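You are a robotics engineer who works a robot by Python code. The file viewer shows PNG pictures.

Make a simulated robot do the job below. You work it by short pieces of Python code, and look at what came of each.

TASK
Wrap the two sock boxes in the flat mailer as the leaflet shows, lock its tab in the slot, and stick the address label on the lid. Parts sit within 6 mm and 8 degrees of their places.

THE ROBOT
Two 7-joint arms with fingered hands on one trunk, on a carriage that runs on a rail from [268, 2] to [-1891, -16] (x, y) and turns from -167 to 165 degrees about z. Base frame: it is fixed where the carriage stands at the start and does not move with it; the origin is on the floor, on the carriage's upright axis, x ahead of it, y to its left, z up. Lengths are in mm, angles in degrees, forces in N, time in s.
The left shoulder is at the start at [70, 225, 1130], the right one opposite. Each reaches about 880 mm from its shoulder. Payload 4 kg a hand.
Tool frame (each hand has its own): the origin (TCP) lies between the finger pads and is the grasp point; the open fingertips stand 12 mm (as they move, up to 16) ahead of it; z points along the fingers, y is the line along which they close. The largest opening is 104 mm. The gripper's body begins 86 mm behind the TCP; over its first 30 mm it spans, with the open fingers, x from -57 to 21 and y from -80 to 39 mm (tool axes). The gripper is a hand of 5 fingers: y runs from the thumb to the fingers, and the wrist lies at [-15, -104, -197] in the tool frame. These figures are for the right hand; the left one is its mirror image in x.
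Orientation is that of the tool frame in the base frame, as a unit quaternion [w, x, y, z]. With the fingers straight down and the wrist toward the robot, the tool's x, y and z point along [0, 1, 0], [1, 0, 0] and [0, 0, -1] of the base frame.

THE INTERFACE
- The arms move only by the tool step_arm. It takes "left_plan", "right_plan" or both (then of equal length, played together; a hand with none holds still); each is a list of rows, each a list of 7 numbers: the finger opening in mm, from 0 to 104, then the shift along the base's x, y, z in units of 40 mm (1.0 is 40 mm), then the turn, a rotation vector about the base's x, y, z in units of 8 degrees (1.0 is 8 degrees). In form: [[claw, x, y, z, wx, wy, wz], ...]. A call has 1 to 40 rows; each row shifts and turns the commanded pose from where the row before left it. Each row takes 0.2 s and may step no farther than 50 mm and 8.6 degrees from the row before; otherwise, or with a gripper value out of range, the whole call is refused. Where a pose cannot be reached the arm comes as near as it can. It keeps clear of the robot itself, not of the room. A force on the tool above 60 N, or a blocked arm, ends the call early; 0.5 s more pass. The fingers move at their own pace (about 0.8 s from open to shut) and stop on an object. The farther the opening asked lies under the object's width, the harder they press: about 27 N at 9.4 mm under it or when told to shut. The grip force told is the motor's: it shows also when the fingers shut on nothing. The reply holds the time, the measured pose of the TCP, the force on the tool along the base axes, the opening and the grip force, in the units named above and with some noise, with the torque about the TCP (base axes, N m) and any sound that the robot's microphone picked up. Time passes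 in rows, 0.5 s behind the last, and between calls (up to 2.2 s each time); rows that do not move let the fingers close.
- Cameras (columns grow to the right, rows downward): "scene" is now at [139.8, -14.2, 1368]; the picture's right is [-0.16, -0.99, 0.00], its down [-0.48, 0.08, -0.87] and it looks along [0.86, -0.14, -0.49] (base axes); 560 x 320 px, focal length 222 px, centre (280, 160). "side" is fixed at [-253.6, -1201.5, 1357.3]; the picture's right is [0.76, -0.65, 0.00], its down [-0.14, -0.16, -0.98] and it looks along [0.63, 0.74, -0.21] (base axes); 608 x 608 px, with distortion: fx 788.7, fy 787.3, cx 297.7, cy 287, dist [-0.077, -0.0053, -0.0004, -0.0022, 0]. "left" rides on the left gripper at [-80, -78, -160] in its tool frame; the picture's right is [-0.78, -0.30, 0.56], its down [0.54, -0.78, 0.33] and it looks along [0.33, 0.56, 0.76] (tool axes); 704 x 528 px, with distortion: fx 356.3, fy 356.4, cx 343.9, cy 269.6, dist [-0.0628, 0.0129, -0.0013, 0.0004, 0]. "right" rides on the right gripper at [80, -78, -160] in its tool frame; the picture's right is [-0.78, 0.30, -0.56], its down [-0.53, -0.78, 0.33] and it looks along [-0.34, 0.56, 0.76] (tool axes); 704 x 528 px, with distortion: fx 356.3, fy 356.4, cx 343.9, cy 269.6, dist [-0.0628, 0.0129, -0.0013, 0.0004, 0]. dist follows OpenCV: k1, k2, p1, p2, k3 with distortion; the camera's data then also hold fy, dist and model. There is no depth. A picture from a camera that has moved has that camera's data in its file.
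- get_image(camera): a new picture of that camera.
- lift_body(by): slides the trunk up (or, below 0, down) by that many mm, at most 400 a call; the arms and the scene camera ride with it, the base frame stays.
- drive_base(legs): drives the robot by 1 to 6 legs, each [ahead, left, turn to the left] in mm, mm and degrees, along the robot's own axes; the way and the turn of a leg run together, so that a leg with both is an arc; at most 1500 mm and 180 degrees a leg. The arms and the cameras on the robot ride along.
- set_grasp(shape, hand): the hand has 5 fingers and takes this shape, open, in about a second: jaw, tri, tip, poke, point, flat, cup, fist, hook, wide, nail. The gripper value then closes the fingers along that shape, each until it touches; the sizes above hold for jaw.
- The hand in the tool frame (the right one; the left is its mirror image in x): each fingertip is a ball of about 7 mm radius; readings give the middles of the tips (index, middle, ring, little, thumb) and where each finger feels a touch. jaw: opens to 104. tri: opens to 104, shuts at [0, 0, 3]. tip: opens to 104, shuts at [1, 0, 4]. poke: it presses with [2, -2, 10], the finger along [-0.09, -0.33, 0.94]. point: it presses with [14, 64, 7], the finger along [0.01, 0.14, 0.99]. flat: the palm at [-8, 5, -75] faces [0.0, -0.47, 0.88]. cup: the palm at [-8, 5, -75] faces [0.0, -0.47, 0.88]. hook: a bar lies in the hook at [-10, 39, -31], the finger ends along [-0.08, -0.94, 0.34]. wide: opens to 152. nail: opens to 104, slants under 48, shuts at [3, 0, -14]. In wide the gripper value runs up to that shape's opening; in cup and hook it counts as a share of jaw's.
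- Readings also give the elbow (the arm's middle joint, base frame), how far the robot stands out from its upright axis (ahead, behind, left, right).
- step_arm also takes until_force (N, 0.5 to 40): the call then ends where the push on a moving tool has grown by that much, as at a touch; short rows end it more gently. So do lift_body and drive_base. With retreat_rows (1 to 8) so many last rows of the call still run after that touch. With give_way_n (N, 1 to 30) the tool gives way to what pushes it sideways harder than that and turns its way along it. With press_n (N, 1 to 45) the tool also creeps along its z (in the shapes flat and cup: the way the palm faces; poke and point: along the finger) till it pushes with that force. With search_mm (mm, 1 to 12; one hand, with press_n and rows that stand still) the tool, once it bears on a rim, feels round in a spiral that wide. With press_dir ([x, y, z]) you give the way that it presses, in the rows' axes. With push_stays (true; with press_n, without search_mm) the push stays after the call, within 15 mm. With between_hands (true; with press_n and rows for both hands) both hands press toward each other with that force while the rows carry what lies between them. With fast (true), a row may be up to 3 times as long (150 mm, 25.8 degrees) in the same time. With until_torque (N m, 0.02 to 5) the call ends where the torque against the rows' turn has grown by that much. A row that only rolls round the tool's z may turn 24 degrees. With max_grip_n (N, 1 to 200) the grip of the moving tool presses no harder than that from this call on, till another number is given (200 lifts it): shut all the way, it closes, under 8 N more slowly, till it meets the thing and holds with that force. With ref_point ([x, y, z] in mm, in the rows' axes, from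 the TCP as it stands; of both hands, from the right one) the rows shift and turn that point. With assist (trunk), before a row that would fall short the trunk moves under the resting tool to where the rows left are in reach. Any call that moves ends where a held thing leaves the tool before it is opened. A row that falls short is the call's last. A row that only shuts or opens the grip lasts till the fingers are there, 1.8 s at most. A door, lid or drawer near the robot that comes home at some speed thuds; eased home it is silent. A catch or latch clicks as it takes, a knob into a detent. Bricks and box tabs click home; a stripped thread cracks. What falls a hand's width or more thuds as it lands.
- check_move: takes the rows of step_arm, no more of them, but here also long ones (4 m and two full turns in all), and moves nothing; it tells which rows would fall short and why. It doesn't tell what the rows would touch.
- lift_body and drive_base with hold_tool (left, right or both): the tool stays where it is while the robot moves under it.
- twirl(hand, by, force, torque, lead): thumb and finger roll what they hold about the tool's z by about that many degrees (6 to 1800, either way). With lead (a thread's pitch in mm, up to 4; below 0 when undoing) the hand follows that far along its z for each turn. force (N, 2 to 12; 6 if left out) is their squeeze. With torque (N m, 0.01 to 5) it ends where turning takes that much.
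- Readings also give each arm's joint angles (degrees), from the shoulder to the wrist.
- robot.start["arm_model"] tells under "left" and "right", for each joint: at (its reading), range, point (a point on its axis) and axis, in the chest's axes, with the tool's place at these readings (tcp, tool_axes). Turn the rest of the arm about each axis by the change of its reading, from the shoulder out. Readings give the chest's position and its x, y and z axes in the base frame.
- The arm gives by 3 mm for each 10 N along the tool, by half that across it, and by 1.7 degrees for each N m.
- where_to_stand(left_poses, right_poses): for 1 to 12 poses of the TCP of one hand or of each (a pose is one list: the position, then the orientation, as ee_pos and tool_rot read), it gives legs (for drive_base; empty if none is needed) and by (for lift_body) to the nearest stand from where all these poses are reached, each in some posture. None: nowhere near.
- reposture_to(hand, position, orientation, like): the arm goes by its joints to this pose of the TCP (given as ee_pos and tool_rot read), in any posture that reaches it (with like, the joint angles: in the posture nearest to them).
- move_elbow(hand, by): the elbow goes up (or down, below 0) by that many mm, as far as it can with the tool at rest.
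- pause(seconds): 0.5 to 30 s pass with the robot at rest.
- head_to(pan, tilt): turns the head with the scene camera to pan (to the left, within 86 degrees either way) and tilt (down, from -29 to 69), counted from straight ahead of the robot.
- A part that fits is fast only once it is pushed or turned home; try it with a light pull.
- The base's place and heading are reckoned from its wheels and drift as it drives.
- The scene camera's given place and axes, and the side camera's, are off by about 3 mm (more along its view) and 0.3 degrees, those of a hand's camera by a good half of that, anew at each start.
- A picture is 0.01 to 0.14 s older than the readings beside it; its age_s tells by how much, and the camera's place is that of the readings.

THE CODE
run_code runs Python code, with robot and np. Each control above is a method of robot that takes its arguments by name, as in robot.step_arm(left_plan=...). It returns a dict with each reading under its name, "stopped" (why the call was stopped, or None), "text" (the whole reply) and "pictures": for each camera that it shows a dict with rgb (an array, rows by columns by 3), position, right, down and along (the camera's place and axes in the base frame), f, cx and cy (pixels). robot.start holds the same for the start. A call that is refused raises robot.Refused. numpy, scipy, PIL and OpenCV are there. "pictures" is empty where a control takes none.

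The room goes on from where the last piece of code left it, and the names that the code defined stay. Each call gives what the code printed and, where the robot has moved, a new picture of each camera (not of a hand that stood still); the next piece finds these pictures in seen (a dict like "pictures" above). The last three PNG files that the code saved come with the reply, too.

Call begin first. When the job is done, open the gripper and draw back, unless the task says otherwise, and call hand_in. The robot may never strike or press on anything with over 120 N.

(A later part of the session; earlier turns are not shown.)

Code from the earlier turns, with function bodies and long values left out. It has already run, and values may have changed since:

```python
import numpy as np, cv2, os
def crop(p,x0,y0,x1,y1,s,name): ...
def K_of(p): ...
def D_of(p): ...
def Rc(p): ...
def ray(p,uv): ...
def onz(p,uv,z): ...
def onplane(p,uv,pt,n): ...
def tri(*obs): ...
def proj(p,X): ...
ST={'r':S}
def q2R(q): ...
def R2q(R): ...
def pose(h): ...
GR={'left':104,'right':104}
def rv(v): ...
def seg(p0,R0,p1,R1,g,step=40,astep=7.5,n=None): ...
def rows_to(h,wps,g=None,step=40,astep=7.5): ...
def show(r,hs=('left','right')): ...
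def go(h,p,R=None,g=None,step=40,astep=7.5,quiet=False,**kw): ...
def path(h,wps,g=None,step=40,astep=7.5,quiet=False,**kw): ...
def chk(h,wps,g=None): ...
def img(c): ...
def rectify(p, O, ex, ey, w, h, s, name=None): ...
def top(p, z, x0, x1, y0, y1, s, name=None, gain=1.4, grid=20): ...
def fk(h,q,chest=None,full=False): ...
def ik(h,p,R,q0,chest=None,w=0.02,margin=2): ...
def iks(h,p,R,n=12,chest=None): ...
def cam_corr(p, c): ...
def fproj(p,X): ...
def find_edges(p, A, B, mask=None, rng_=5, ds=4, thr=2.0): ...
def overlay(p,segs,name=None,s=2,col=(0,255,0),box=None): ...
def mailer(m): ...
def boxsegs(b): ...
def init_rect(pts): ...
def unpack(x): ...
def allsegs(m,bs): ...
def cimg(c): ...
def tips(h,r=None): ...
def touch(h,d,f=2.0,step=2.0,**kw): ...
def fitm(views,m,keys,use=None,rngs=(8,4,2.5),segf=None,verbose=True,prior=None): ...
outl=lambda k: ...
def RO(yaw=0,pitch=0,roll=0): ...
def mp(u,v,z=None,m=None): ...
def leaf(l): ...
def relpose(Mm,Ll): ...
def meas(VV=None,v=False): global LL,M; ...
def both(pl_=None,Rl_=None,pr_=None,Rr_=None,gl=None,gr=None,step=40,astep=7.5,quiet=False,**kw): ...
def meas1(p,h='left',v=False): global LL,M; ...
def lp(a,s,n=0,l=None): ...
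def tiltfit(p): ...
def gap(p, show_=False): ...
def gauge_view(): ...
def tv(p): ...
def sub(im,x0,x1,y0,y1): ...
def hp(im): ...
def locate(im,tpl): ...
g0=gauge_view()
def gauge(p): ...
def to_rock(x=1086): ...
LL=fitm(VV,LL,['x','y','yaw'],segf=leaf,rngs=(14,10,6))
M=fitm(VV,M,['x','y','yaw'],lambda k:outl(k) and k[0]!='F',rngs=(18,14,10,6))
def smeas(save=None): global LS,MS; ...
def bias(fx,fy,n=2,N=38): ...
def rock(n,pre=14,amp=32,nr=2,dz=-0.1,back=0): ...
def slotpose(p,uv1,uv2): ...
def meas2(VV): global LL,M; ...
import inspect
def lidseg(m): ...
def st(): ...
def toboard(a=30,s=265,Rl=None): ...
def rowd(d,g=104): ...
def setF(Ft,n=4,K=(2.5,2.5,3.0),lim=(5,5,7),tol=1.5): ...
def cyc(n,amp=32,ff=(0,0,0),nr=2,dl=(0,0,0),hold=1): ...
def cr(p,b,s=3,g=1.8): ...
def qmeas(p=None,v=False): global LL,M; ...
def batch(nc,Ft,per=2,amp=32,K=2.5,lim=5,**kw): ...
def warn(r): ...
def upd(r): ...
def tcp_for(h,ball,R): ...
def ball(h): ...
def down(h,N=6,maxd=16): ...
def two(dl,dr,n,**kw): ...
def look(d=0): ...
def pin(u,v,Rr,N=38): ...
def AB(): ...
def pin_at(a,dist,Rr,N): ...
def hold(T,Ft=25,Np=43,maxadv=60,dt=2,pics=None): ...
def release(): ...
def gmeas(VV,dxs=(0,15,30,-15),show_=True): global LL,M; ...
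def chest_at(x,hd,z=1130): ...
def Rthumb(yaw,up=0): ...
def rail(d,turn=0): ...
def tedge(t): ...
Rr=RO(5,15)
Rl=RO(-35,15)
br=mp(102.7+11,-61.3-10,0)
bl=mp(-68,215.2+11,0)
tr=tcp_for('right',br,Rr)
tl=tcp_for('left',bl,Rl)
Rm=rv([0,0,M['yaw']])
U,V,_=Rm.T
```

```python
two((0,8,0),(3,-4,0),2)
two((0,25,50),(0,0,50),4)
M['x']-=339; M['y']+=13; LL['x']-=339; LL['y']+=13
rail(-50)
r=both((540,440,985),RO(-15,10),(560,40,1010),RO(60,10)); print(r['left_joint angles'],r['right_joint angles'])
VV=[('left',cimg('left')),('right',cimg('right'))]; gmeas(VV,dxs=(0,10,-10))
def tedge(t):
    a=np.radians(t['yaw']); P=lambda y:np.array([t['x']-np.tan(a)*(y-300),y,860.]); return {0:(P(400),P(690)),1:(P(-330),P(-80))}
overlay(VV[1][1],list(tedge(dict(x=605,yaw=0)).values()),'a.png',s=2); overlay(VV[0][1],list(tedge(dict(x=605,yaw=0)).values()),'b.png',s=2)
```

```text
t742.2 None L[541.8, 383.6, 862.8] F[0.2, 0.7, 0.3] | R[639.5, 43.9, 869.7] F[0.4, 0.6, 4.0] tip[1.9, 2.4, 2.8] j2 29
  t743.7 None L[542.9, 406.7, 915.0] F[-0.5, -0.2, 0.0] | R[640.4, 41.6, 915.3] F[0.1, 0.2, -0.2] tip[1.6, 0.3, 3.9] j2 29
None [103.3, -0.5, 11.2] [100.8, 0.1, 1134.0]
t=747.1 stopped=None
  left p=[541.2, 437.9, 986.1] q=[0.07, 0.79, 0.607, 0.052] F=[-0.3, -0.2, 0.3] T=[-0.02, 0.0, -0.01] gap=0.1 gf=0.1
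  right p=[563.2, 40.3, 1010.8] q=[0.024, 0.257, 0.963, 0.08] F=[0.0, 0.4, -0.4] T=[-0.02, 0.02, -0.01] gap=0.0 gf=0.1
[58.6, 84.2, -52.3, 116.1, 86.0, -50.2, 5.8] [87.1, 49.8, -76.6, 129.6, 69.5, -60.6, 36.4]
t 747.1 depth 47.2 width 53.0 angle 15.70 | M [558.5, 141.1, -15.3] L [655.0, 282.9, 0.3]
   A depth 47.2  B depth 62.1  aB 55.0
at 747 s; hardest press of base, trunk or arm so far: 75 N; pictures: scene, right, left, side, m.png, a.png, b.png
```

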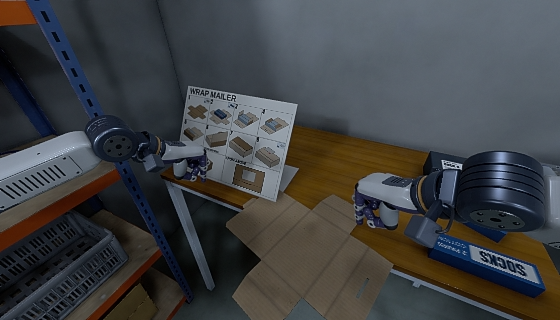

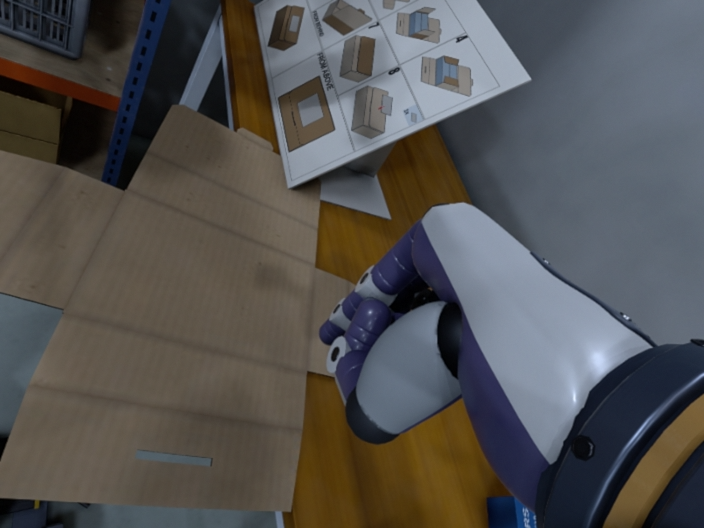

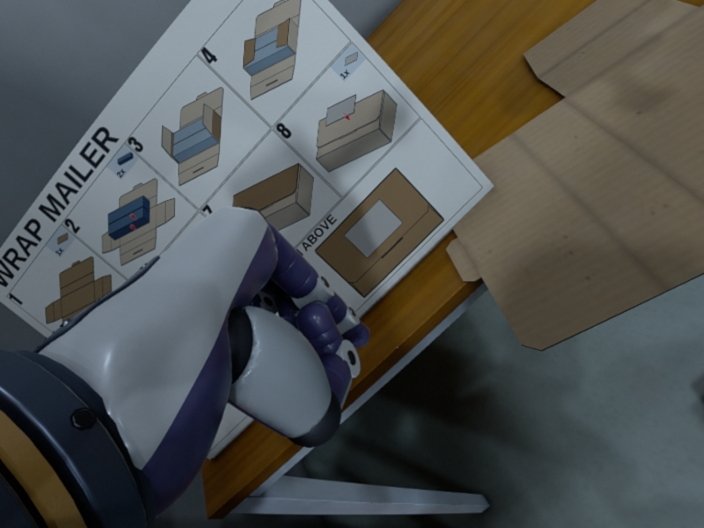

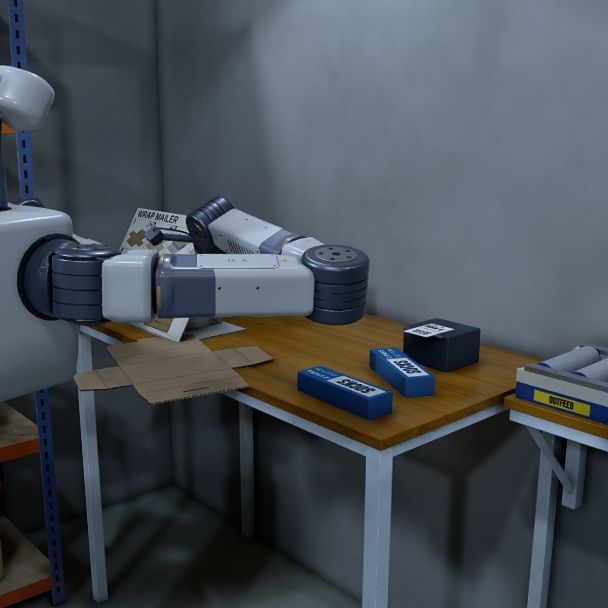

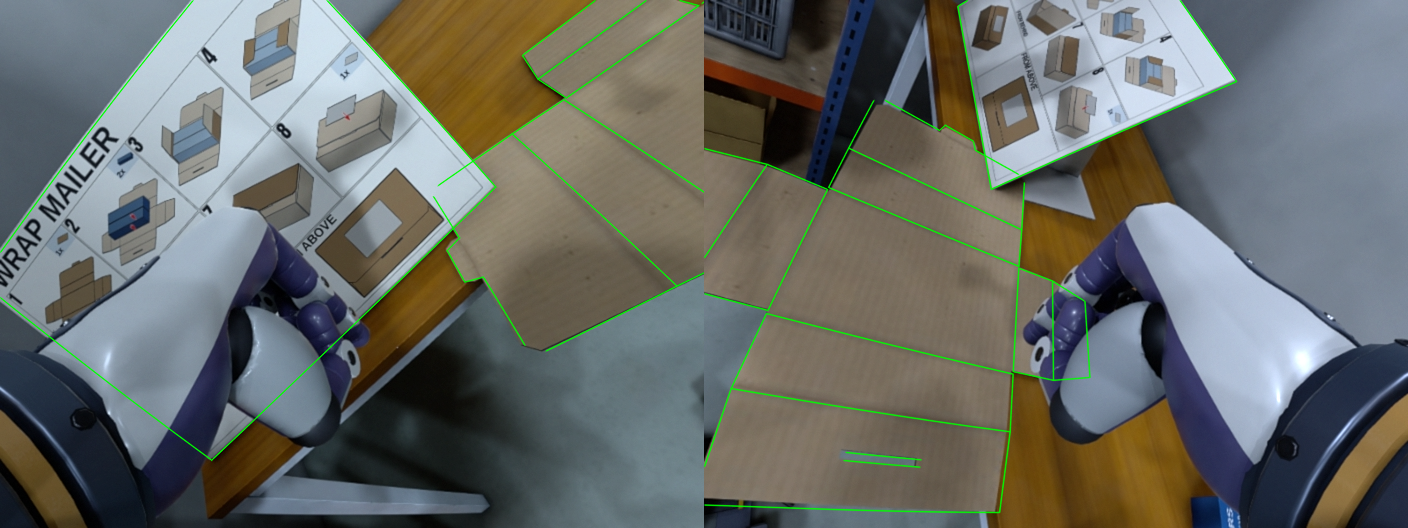

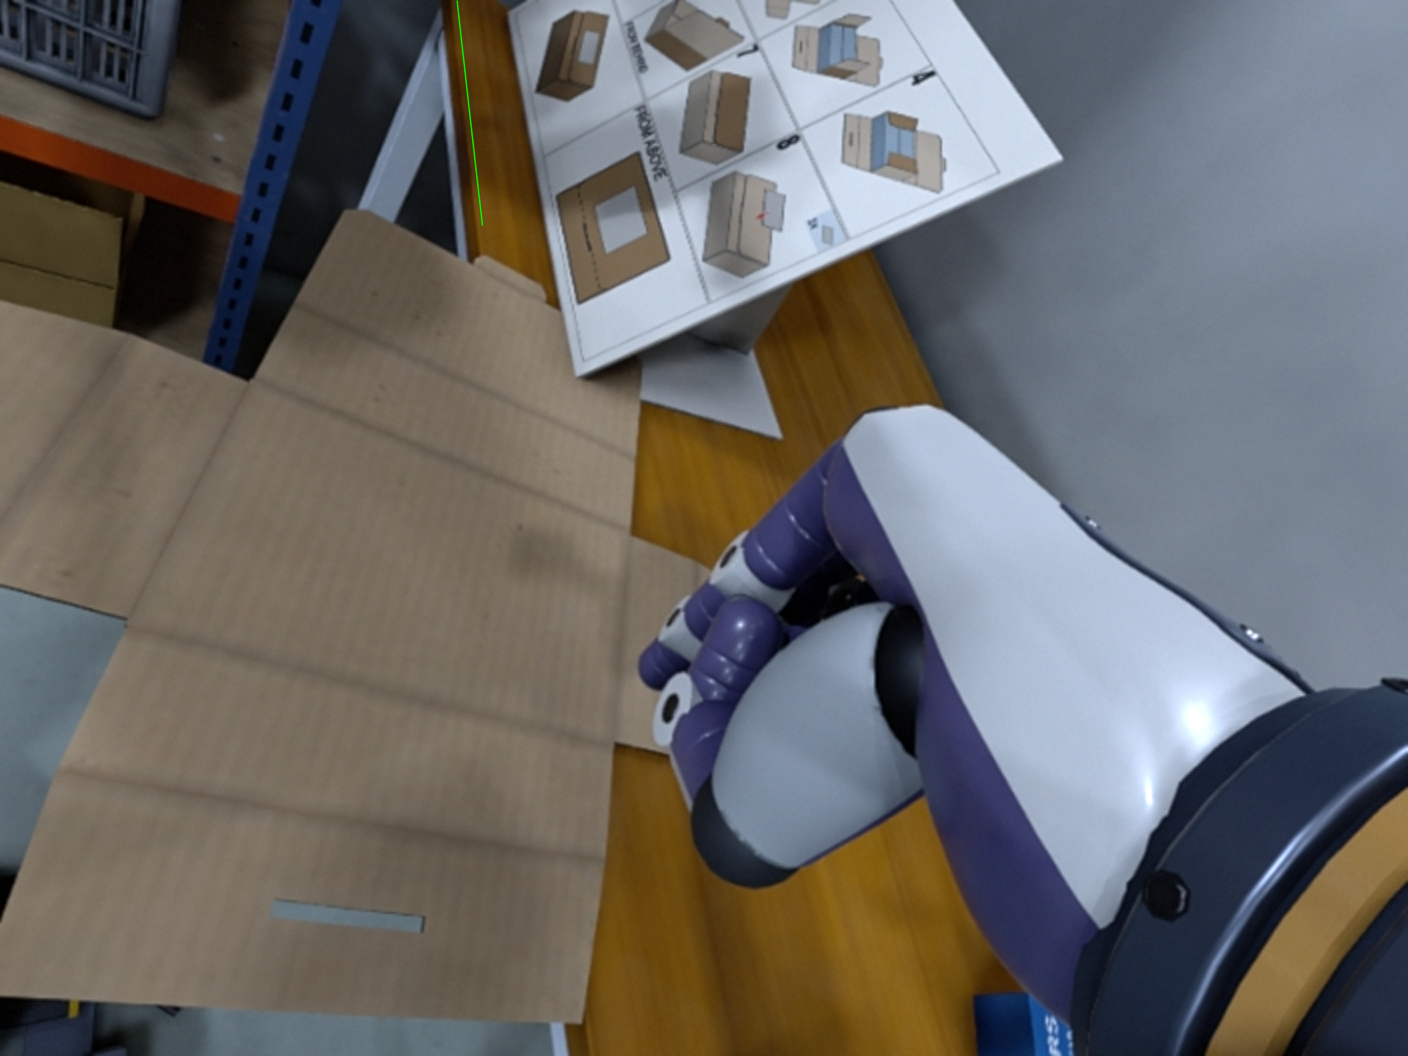

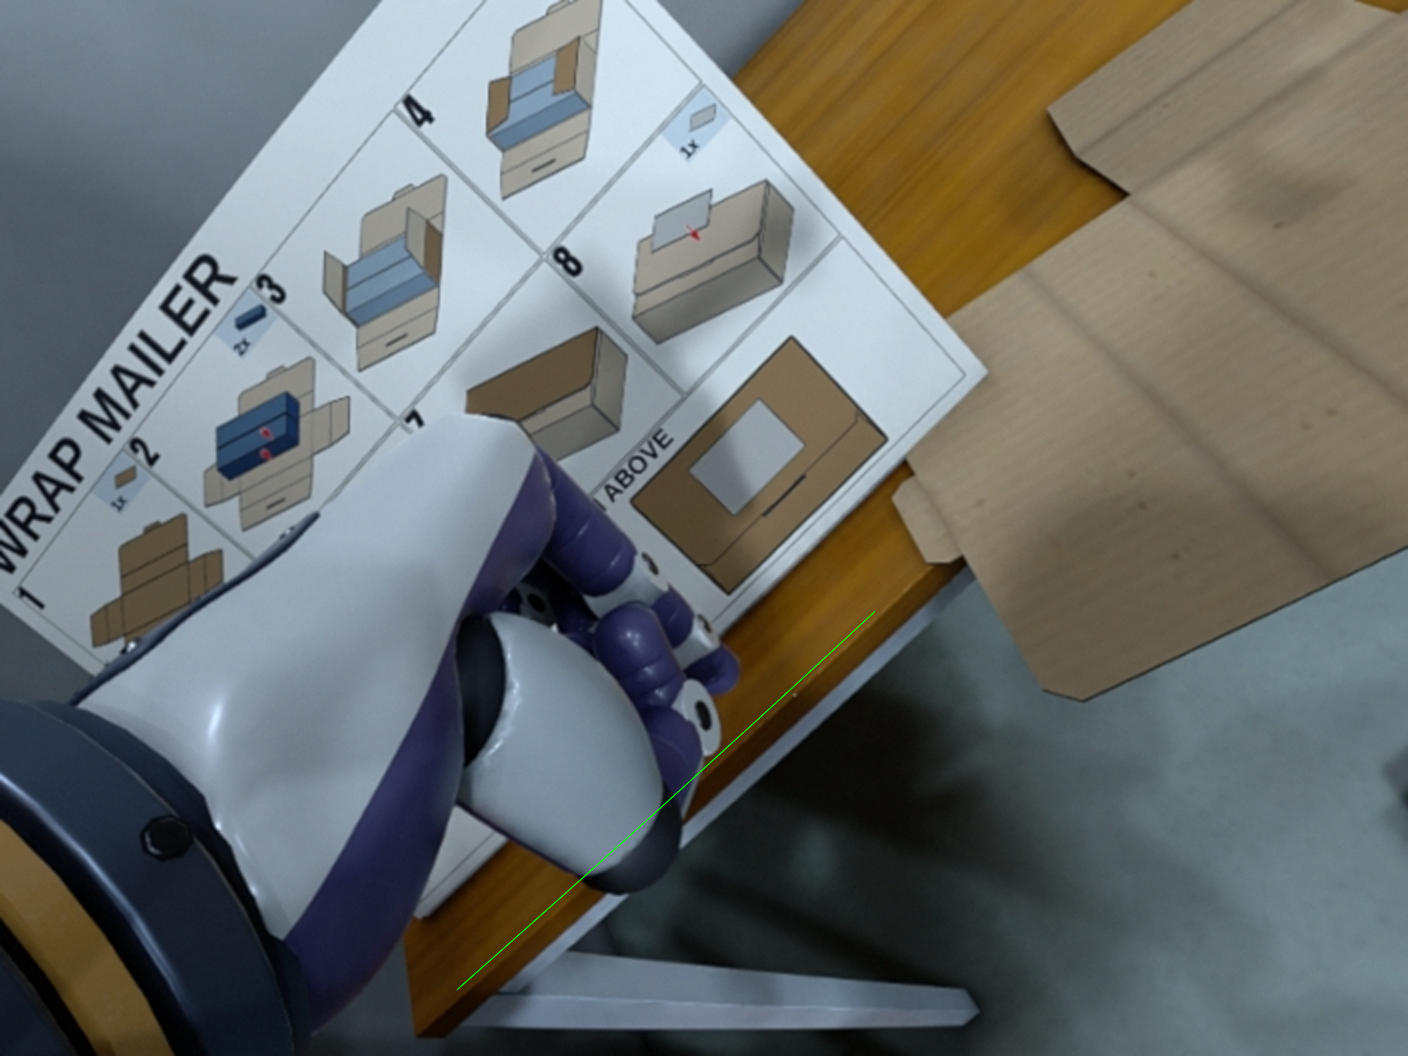

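```python
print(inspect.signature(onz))
pL,pR=VV[0][1],VV[1][1]
print('edge',onz(pL,(396.5,347),860),onz(pL,(209,512),860),onz(pR,(284,512),860),onz(pR,(236,100),860))
print('plate corner',onz(pR,(390,218.5),863),onz(pR,(322,200.5),863))
go('left',(440,470,960),RO(-15,30),quiet=True)
upd(robot.set_grasp(shape='jaw',hand='left')); GR['left']=50
wps=[((420,460,930),RO(-15,65)),((420,430,880),RO(-16,97))]
chk('left',wps)
```

```text
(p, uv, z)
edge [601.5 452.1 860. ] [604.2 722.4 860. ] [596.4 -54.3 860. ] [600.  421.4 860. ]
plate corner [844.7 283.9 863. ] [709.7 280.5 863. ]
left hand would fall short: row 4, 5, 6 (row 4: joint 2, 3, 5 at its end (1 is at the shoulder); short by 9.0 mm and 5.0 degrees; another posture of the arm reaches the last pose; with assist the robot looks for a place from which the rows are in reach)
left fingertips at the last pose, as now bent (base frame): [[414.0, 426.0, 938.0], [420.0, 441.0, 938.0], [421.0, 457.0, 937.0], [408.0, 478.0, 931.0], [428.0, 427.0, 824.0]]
at 749 s; hardest press of base, trunk or arm so far: 75 N; pictures: scene, left, side
```

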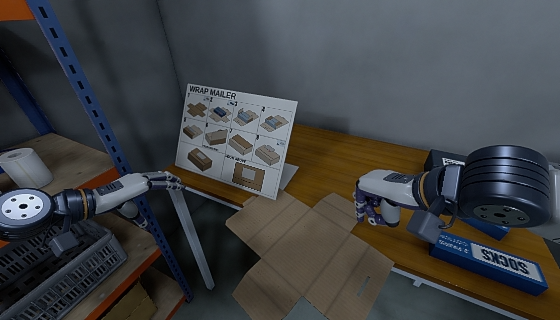

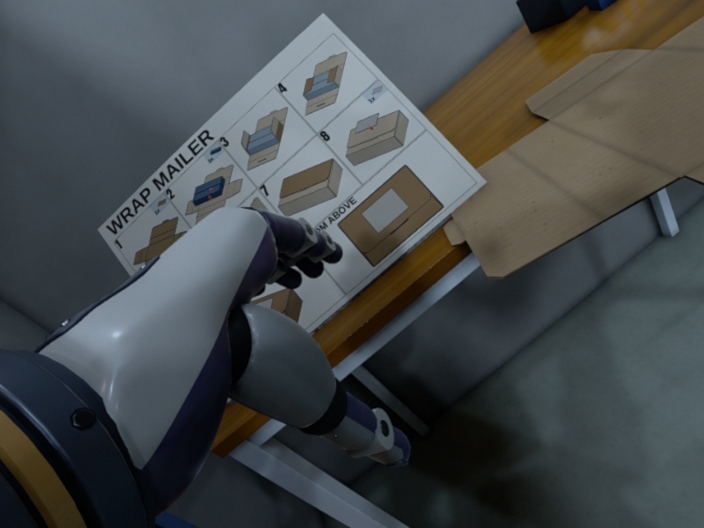

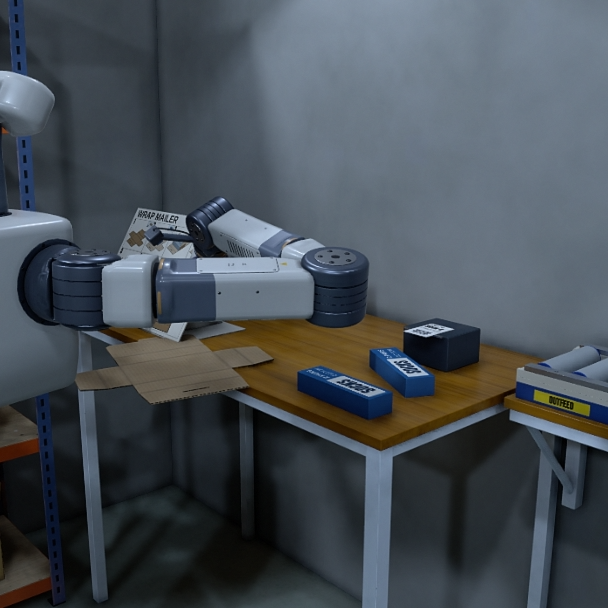

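```python
def jpath(h,tp,tR,like,n=9):
    q0=np.array(ST['r'][h+'_joint angles']); q1,e,a=ik(h,np.array(tp,float),tR,like); print('from',q0,'to',q1.round(0),round(e,1),round(a,1))
    sx=-1 if h=='left' else 1
    for t in np.linspace(0,1,n):
        p,R,pts,_=fk(h,q0+(q1-q0)*t,full=True); print(round(t,2),p.round(0),'elbow',pts[3].round(0),'wrist',pts[6].round(0),'cam',(p+R@[80*sx,-78,-160]).round(0))
    return q1
def repo(h,tp,tR,q):
    r=upd(robot.reposture_to(hand=h,position=[float(x) for x in tp],orientation=[float(x) for x in R2q(tR)],like=[float(x) for x in q])); show(r,(h,)); print(r[h+'_joint angles'],r[h+'_elbow']); return r
tp=(430,450,870); tR=RO(-14,97)
q1=jpath('left',tp,tR,[-16,36,-21,95,25,65,5])
```

```text
from [ 78.4 113.2 -92.5 126.5 134.7 -15.9 -53.1] to [-27.  49.  -7.  91.  32.  78.  17.] 0.0 0.0
0.0 [440. 472. 958.] elbow [ -50.  526. 1153.] wrist [ 310.  522. 1056.] cam [ 277.  433. 1058.]
0.12 [494. 498. 958.] elbow [  -3.  549. 1162.] wrist [ 355.  529. 1050.] cam [ 327.  438. 1039.]
0.25 [549. 498. 963.] elbow [  42.  565. 1150.] wrist [ 397.  524. 1034.] cam [ 372.  434. 1015.]
0.38 [591. 481. 968.] elbow [  78.  572. 1120.] wrist [ 429.  513. 1008.] cam [406. 423. 987.]
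0.5 [610. 461. 968.] elbow [  98.  570. 1076.] wrist [445. 501. 974.] cam [423. 410. 956.]
0.62 [604. 449. 961.] elbow [  99.  559. 1027.] wrist [442. 493. 931.] cam [419. 402. 919.]
0.75 [570. 447. 942.] elbow [ 80. 538. 980.] wrist [418. 492. 883.] cam [394. 400. 874.]
0.88 [512. 450. 911.] elbow [ 44. 508. 943.] wrist [369. 495. 830.] cam [343. 403. 824.]
1.0 [430. 450. 870.] elbow [ -7. 470. 922.] wrist [294. 499. 781.] cam [266. 408. 773.]
at 749 s; hardest press of base, trunk or arm so far: 75 N; pictures: none, as the robot has not moved
```

```python
repo('left',tp,tR,q1)
GR['left']=50
Rg=RO(-14,94)
g0=mp(-102.7-35,176,862)
r=go('left',g0,Rg,g=50,step=25); print(r['left_joint angles'],r['left_elbow'],r['left_fingertips'])
```

```text
Traceback (most recent call last):
  File "code99", line 2, in <module>
    repo('left',tp,tR,q1)
    ~~~~^^^^^^^^^^^^^^^^^
  File "code98", line 9, in repo
    r=upd(robot.reposture_to(hand=h,position=[float(x) for x in tp],orientation=[float(x) for x in R2q(tR)],like=[float(x) for x in q])); show(r,(h,)); print(r[h+'_joint angles'],r[h+'_elbow']); return r
          ~~~~~~~~~~~~~~~~~~^^^^^^^^^^^^^^^^^^^^^^^^^^^^^^^^^^^^^^^^^^^^^^^^^^^^^^^^^^^^^^^^^^^^^^^^^^^^^^^^^^^^^^^^^^^^^^^^^^^^^^^^^^^
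Refused: it found no way there; nothing moved
at 749 s; hardest press of base, trunk or arm so far: 75 N; pictures: scene, left, side
```

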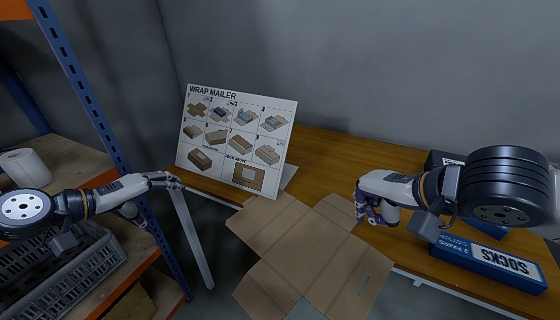

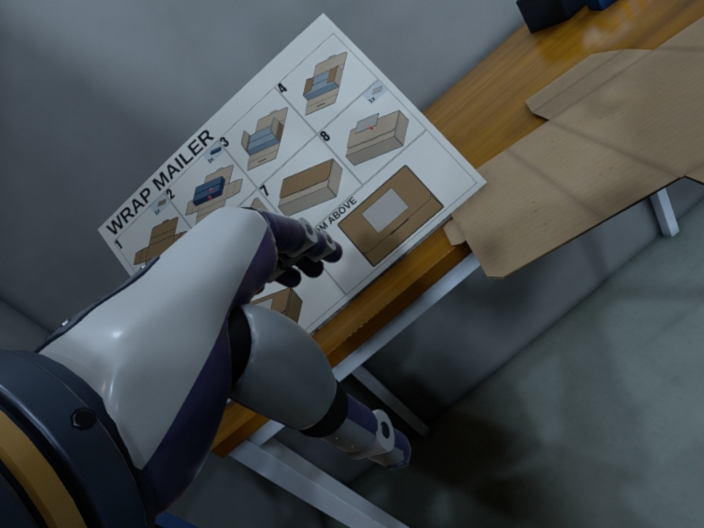

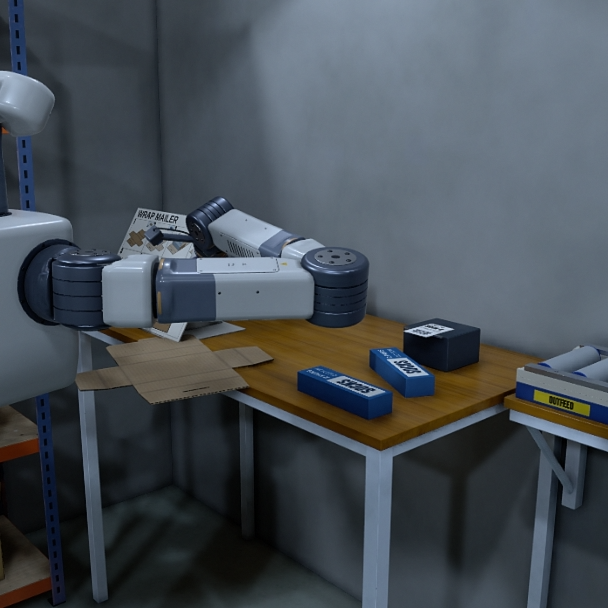

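```python
go('left',(500,470,960),RO(-15,35),g=50,quiet=True)
r=upd(robot.move_elbow(hand='left',by=-220)); print(r['left_joint angles'],r['left_elbow'],r['left_ee_pos'])
wps=[((480,465,920),RO(-15,65)),((450,440,875),RO(-14,95))]
chk('left',wps)
```

```text
[83.9, 104.1, -94.4, 121.7, 131.0, -12.0, -47.2] [-3.9, 549.0, 1115.1] [499.5, 469.9, 960.0]
left hand would fall short: row 2, 3, 4, 5 (row 2: joint 3, 5 at its end (1 is at the shoulder); short by 11.0 mm and 7.0 degrees; another posture of the arm reaches the last pose; with assist the robot looks for a place from which the rows are in reach)
left fingertips at the last pose, as now bent (base frame): [[450.0, 434.0, 907.0], [454.0, 450.0, 907.0], [454.0, 467.0, 908.0], [446.0, 485.0, 909.0], [456.0, 438.0, 842.0]]
at 753 s; hardest press of base, trunk or arm so far: 75 N; pictures: scene, left, side
```

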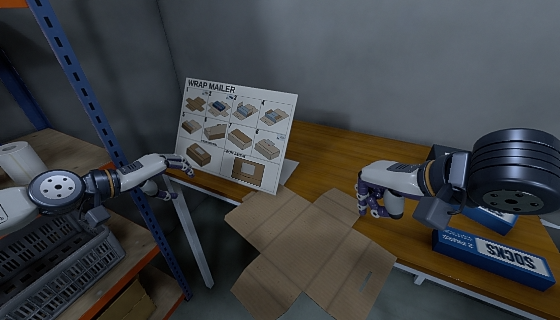

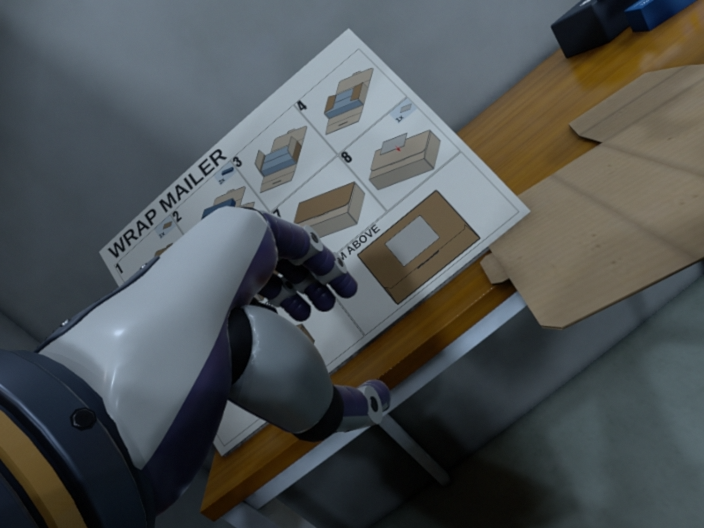

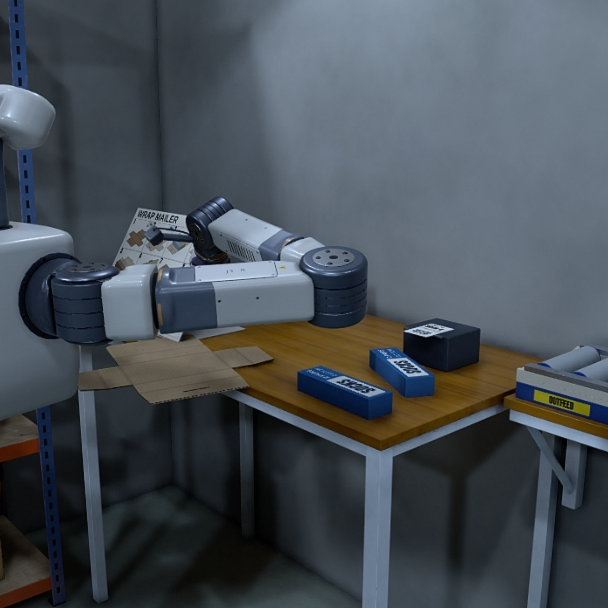

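```python
print(ST['r']['chest position'])
r=upd(robot.lift_body(by=float(1135-ST['r']['chest position'][2]),hold_tool='both')); print(r['chest position'],r['left_joint angles'])
tpA=(520,480,950); tRA=RO(-15,55)
qA=jpath('left',tpA,tRA,[25,75,-50,115,80,25,-15],n=6)
```

```text
[103.5, 0.7, 1109.2]
[103.4, 0.2, 1133.8] [89.0, 103.3, -103.1, 120.9, 137.6, -9.9, -56.8]
from [  89.   103.3 -103.1  120.9  137.6   -9.9  -56.8] to [ 20.  99. -57. 113.  72.  40.   9.] 0.0 0.0
0.0 [502. 468. 960.] elbow [   1.  551. 1130.] wrist [ 364.  521. 1044.] cam [ 330.  432. 1046.]
0.2 [509. 507. 947.] elbow [   7.  553. 1146.] wrist [ 364.  535. 1031.] cam [ 344.  442. 1028.]
0.4 [517. 529. 946.] elbow [  17.  556. 1159.] wrist [ 366.  545. 1020.] cam [ 352.  450. 1014.]
0.6 [525. 532. 949.] elbow [  29.  559. 1168.] wrist [ 367.  548. 1009.] cam [ 354.  454. 1001.]
0.8 [528. 514. 952.] elbow [  43.  563. 1172.] wrist [367. 545. 996.] cam [347. 452. 990.]
1.0 [520. 480. 950.] elbow [  56.  566. 1173.] wrist [363. 538. 980.] cam [329. 448. 978.]
at 754 s; hardest press of base, trunk or arm so far: 75 N; pictures: scene, side
```

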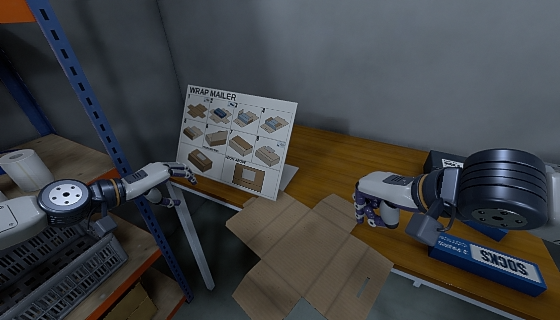

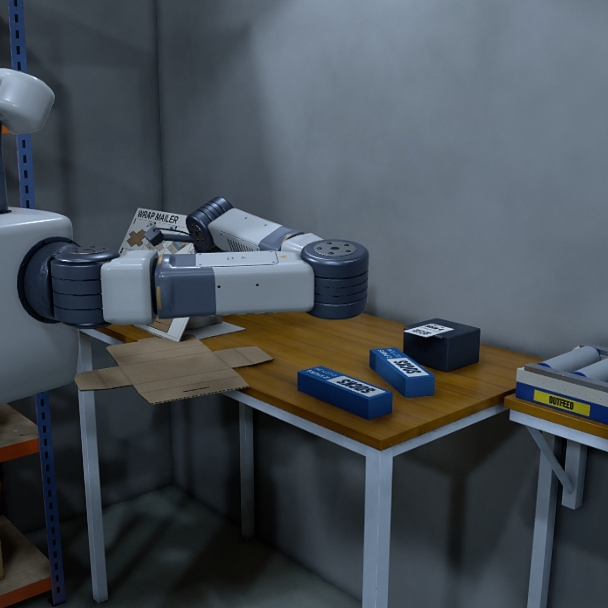

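```python
repo('left',tpA,tRA,qA)
wps=[((480,465,910),RO(-15,75)),((450,440,875),RO(-14,95))]
c=chk('left',wps)
if 'fall short' not in c['text']:
    r=path('left',wps,step=25,astep=6); print(r['left_joint angles'],r['left_elbow'])
```

```text
t=756.8 stopped=None
  left p=[520.8, 480.8, 948.9] q=[0.364, 0.704, 0.54, 0.283] F=[-0.4, -0.3, 0.0] T=[0.01, 0.01, 0.04] gap=50.2 gf=0.1
[20.0, 99.0, -56.9, 113.1, 71.9, 39.5, 8.6] [54.4, 566.5, 1172.6]
every row is in reach
left fingertips at the last pose, as now bent (base frame): [[449.0, 433.0, 908.0], [453.0, 450.0, 908.0], [453.0, 466.0, 909.0], [445.0, 485.0, 910.0], [455.0, 438.0, 844.0]]
t=758.9 stopped=None
  left p=[449.0, 439.9, 874.8] q=[0.583, 0.532, 0.415, 0.453] F=[0.0, 0.5, -0.1] T=[-0.02, -0.04, 0.0] gap=50.2 gf=0.1
[9.9, 71.6, -68.0, 92.6, 61.2, 94.4, -4.3] [90.2, 550.4, 1012.7]
at 759 s; hardest press of base, trunk or arm so far: 75 N; pictures: scene, left, side
```

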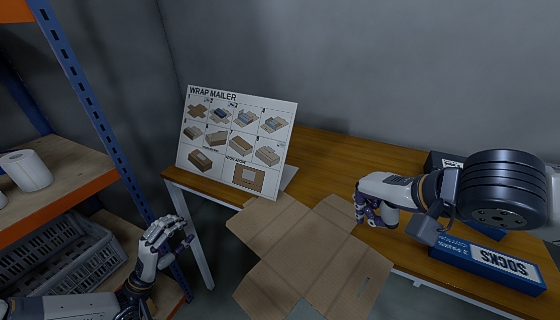

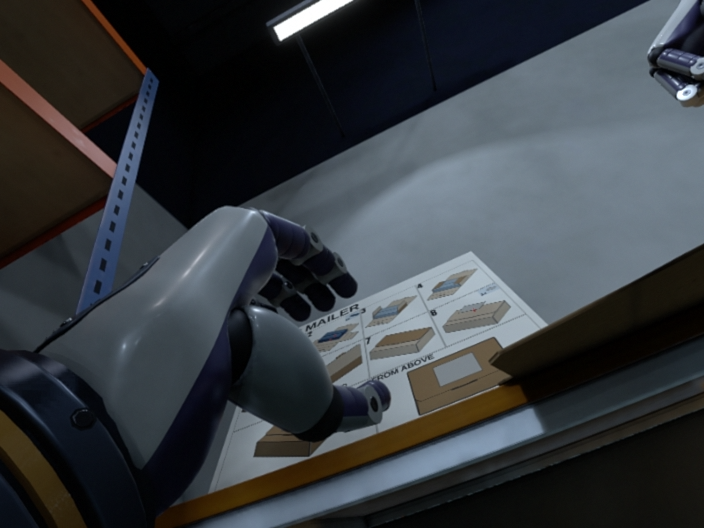

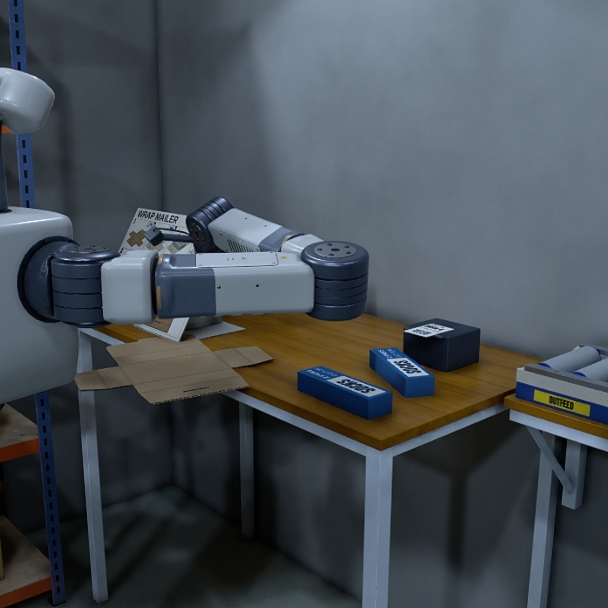

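```python
p,R=pose('left')
q1=jpath('left',p,R,[-16,36,-21,95,25,65,5],n=5)
repo('left',p,R,q1)
Rg=RO(-15,96)
g0=mp(-102.7-30,178,0); g0[2]=861
g1=mp(-102.7+20,178,0); g1[2]=861
r=path('left',[(g0+[-15,30,0],Rg),(g0,Rg)],g=50,step=25); print(r['left_joint angles'],r['left_elbow'],r['left_fingertips'])
pl=cimg('left'); overlay(pl,list(mailer(M).values()),'a.png',s=2,box=(200,150,704,528))
```

```text
from [  9.9  71.6 -68.   92.6  61.2  94.4  -4.3] to [-25.  49.  -9.  92.  32.  73.  16.] 0.0 0.0
0.0 [450. 438. 876.] elbow [  91.  551. 1012.] wrist [312. 488. 790.] cam [283. 397. 784.]
0.25 [462. 411. 880.] elbow [ 80. 536. 982.] wrist [331. 468. 788.] cam [295. 379. 783.]
0.5 [466. 402. 883.] elbow [ 61. 517. 956.] wrist [338. 461. 788.] cam [301. 373. 784.]
0.75 [463. 412. 881.] elbow [ 34. 496. 936.] wrist [332. 469. 789.] cam [297. 380. 783.]
1.0 [449. 440. 875.] elbow [  1. 471. 923.] wrist [311. 490. 790.] cam [282. 400. 783.]
t=759.4 stopped=None
  left p=[448.6, 440.4, 875.0] q=[0.583, 0.532, 0.415, 0.453] F=[0.3, 0.0, -0.5] T=[0.02, 0.02, -0.01] gap=50.2 gf=0.0
[9.9, 71.8, -68.0, 92.6, 61.2, 94.3, -4.2] [87.4, 555.1, 1013.2]
t=761.0 stopped=None
  left p=[479.8, 348.7, 859.1] q=[0.589, 0.531, 0.409, 0.451] F=[-0.6, 0.0, -0.6] T=[0.0, -0.01, -0.02] gap=50.2 gf=0.1
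[10.9, 61.7, -67.6, 96.6, 57.0, 86.6, -14.4] [107.5, 530.7, 959.8] [[-6.5, 31.7, 3.3], [11.3, 32.4, 3.5], [26.3, 33.3, -0.5], [43.6, 35.2, -11.4], [0.0, -32.8, 3.2]]
at 761 s; hardest press of base, trunk or arm so far: 75 N; pictures: scene, left, side, a.png
```

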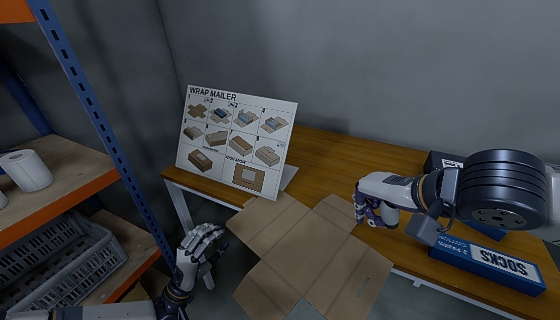

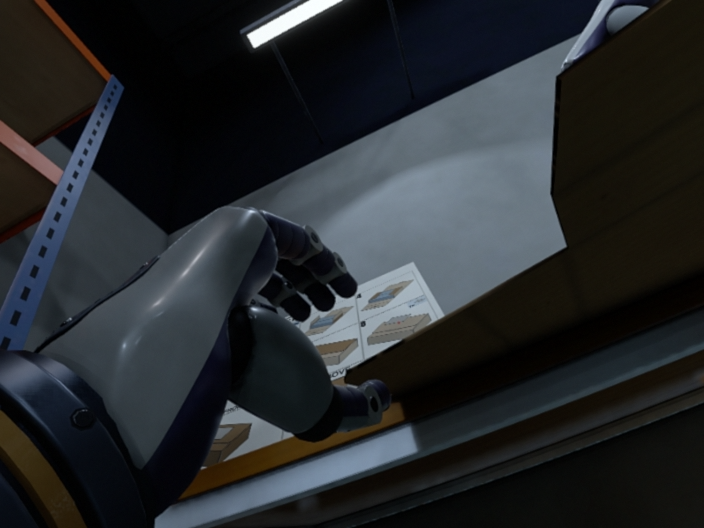

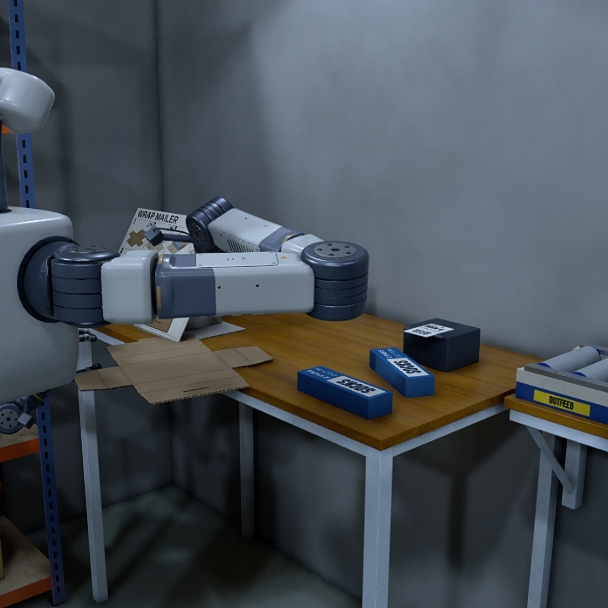

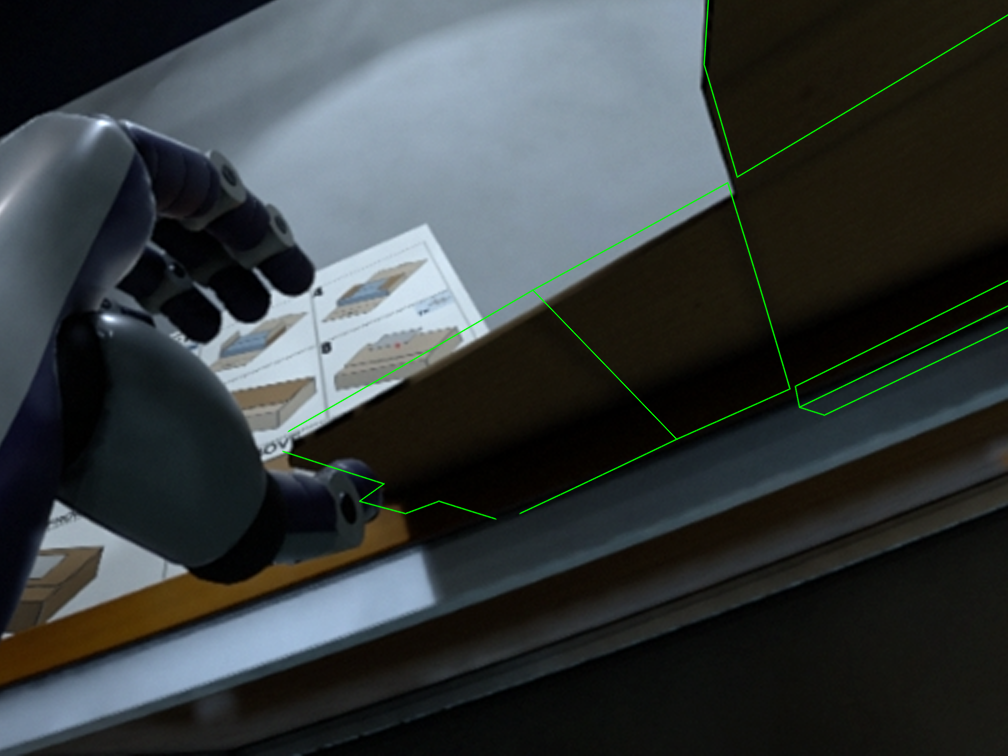

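```python
g1[2]=859
r=go('left',g1,Rg,g=50,step=12,until_force=3)
r=upd(robot.step_arm(left_plan=[rowd((0,0,0),20)])); show(r,('left',))
r=upd(robot.step_arm(left_plan=[rowd((0,0,0),0)]*3,max_grip_n=200)); GR['left']=0; show(r,('left',)); print(r['left_fingertips'])
```

```text
t=763.4 stopped=None
  left p=[524.0, 333.9, 861.7] q=[0.59, 0.531, 0.405, 0.454] F=[0.4, -0.2, 0.1] T=[0.0, -0.01, -0.02] gap=50.2 gf=0.1
t=764.7 stopped=None
  left p=[523.8, 334.0, 861.8] q=[0.591, 0.531, 0.405, 0.453] F=[-0.7, -0.2, -0.4] T=[0.0, 0.0, 0.01] gap=20.1 gf=0.2
t=766.2 stopped=None
  left p=[523.8, 334.1, 861.6] q=[0.588, 0.531, 0.405, 0.456] F=[-0.2, 0.7, 0.0] T=[0.16, -0.05, 0.02] gap=0.0 gf=26.8
  left_touch: [[-4.8, 0.1, 2.7], [9.9, -0.4, 3.5], [28.0, 0.2, 1.0], None, [0.4, -2.5, 2.8]]
[[-5.0, 3.6, 3.3], [9.9, 4.3, 3.3], [28.0, 4.9, 0.0], [43.5, 2.3, -12.3], [0.4, -7.9, 0.8]]
at 766 s; hardest press of base, trunk or arm so far: 75 N; pictures: scene, left, side
```

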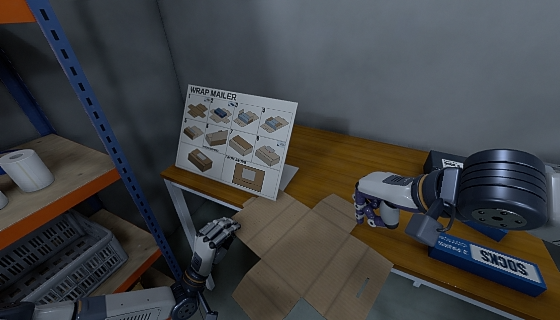

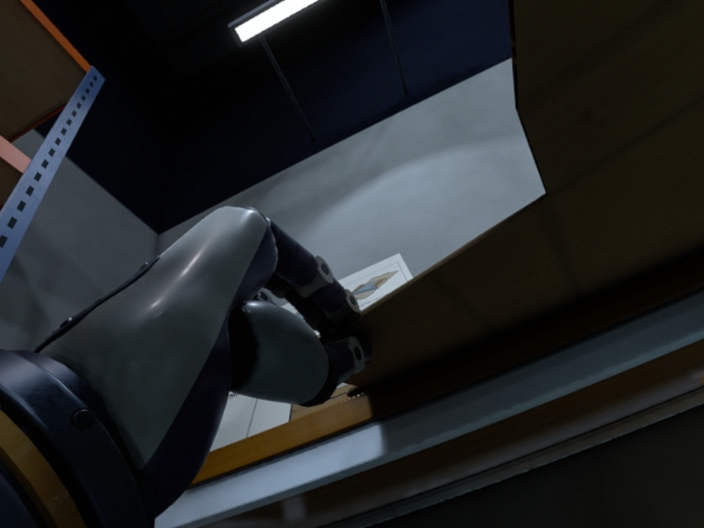

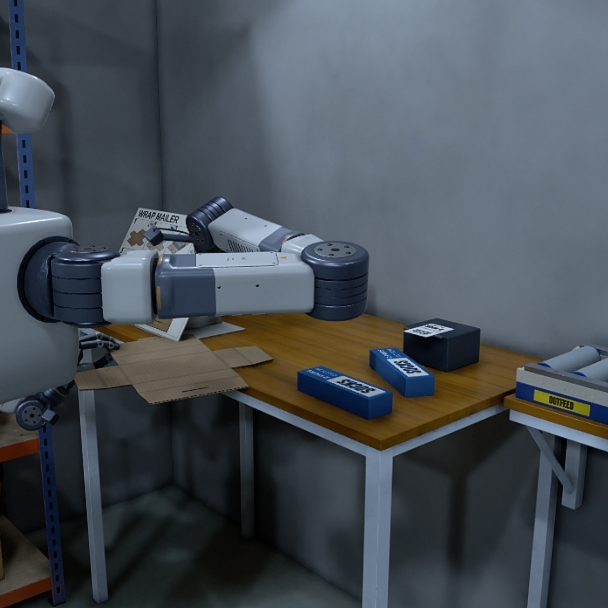

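```python
r=upd(robot.step_arm(left_plan=[rowd((-5,0,0),0)]*10)); st()
M['x']-=50; LL['x']-=50
go('right',(540,60,1010),RO(60,10),quiet=True)
VV=[('right',cimg('right'))]; gmeas(VV,dxs=(0,8,-8))
overlay(VV[0][1],list(tedge(dict(x=600,yaw=-0.5)).values())+list(leaf(LL).values()),'a.png',s=2,box=(100,0,560,300))
```

```text
t768.6 None L[474.9, 334.1, 860.3] F[0.0, 1.1, -0.3] | R[562.0, 41.8, 1009.1] F[-1.0, -0.4, -0.1] tip[1.6, 0.3, 3.9] j2 50
t 769.4 depth 50.3 width 48.8 angle 15.84 | M [501.4, 136.3, -18.2] L [602.9, 278.2, -2.3]
   A depth 50.3  B depth 64.2  aB 50.7
at 769 s; hardest press of base, trunk or arm so far: 75 N; pictures: scene, right, left, side, m.png, a.png
```

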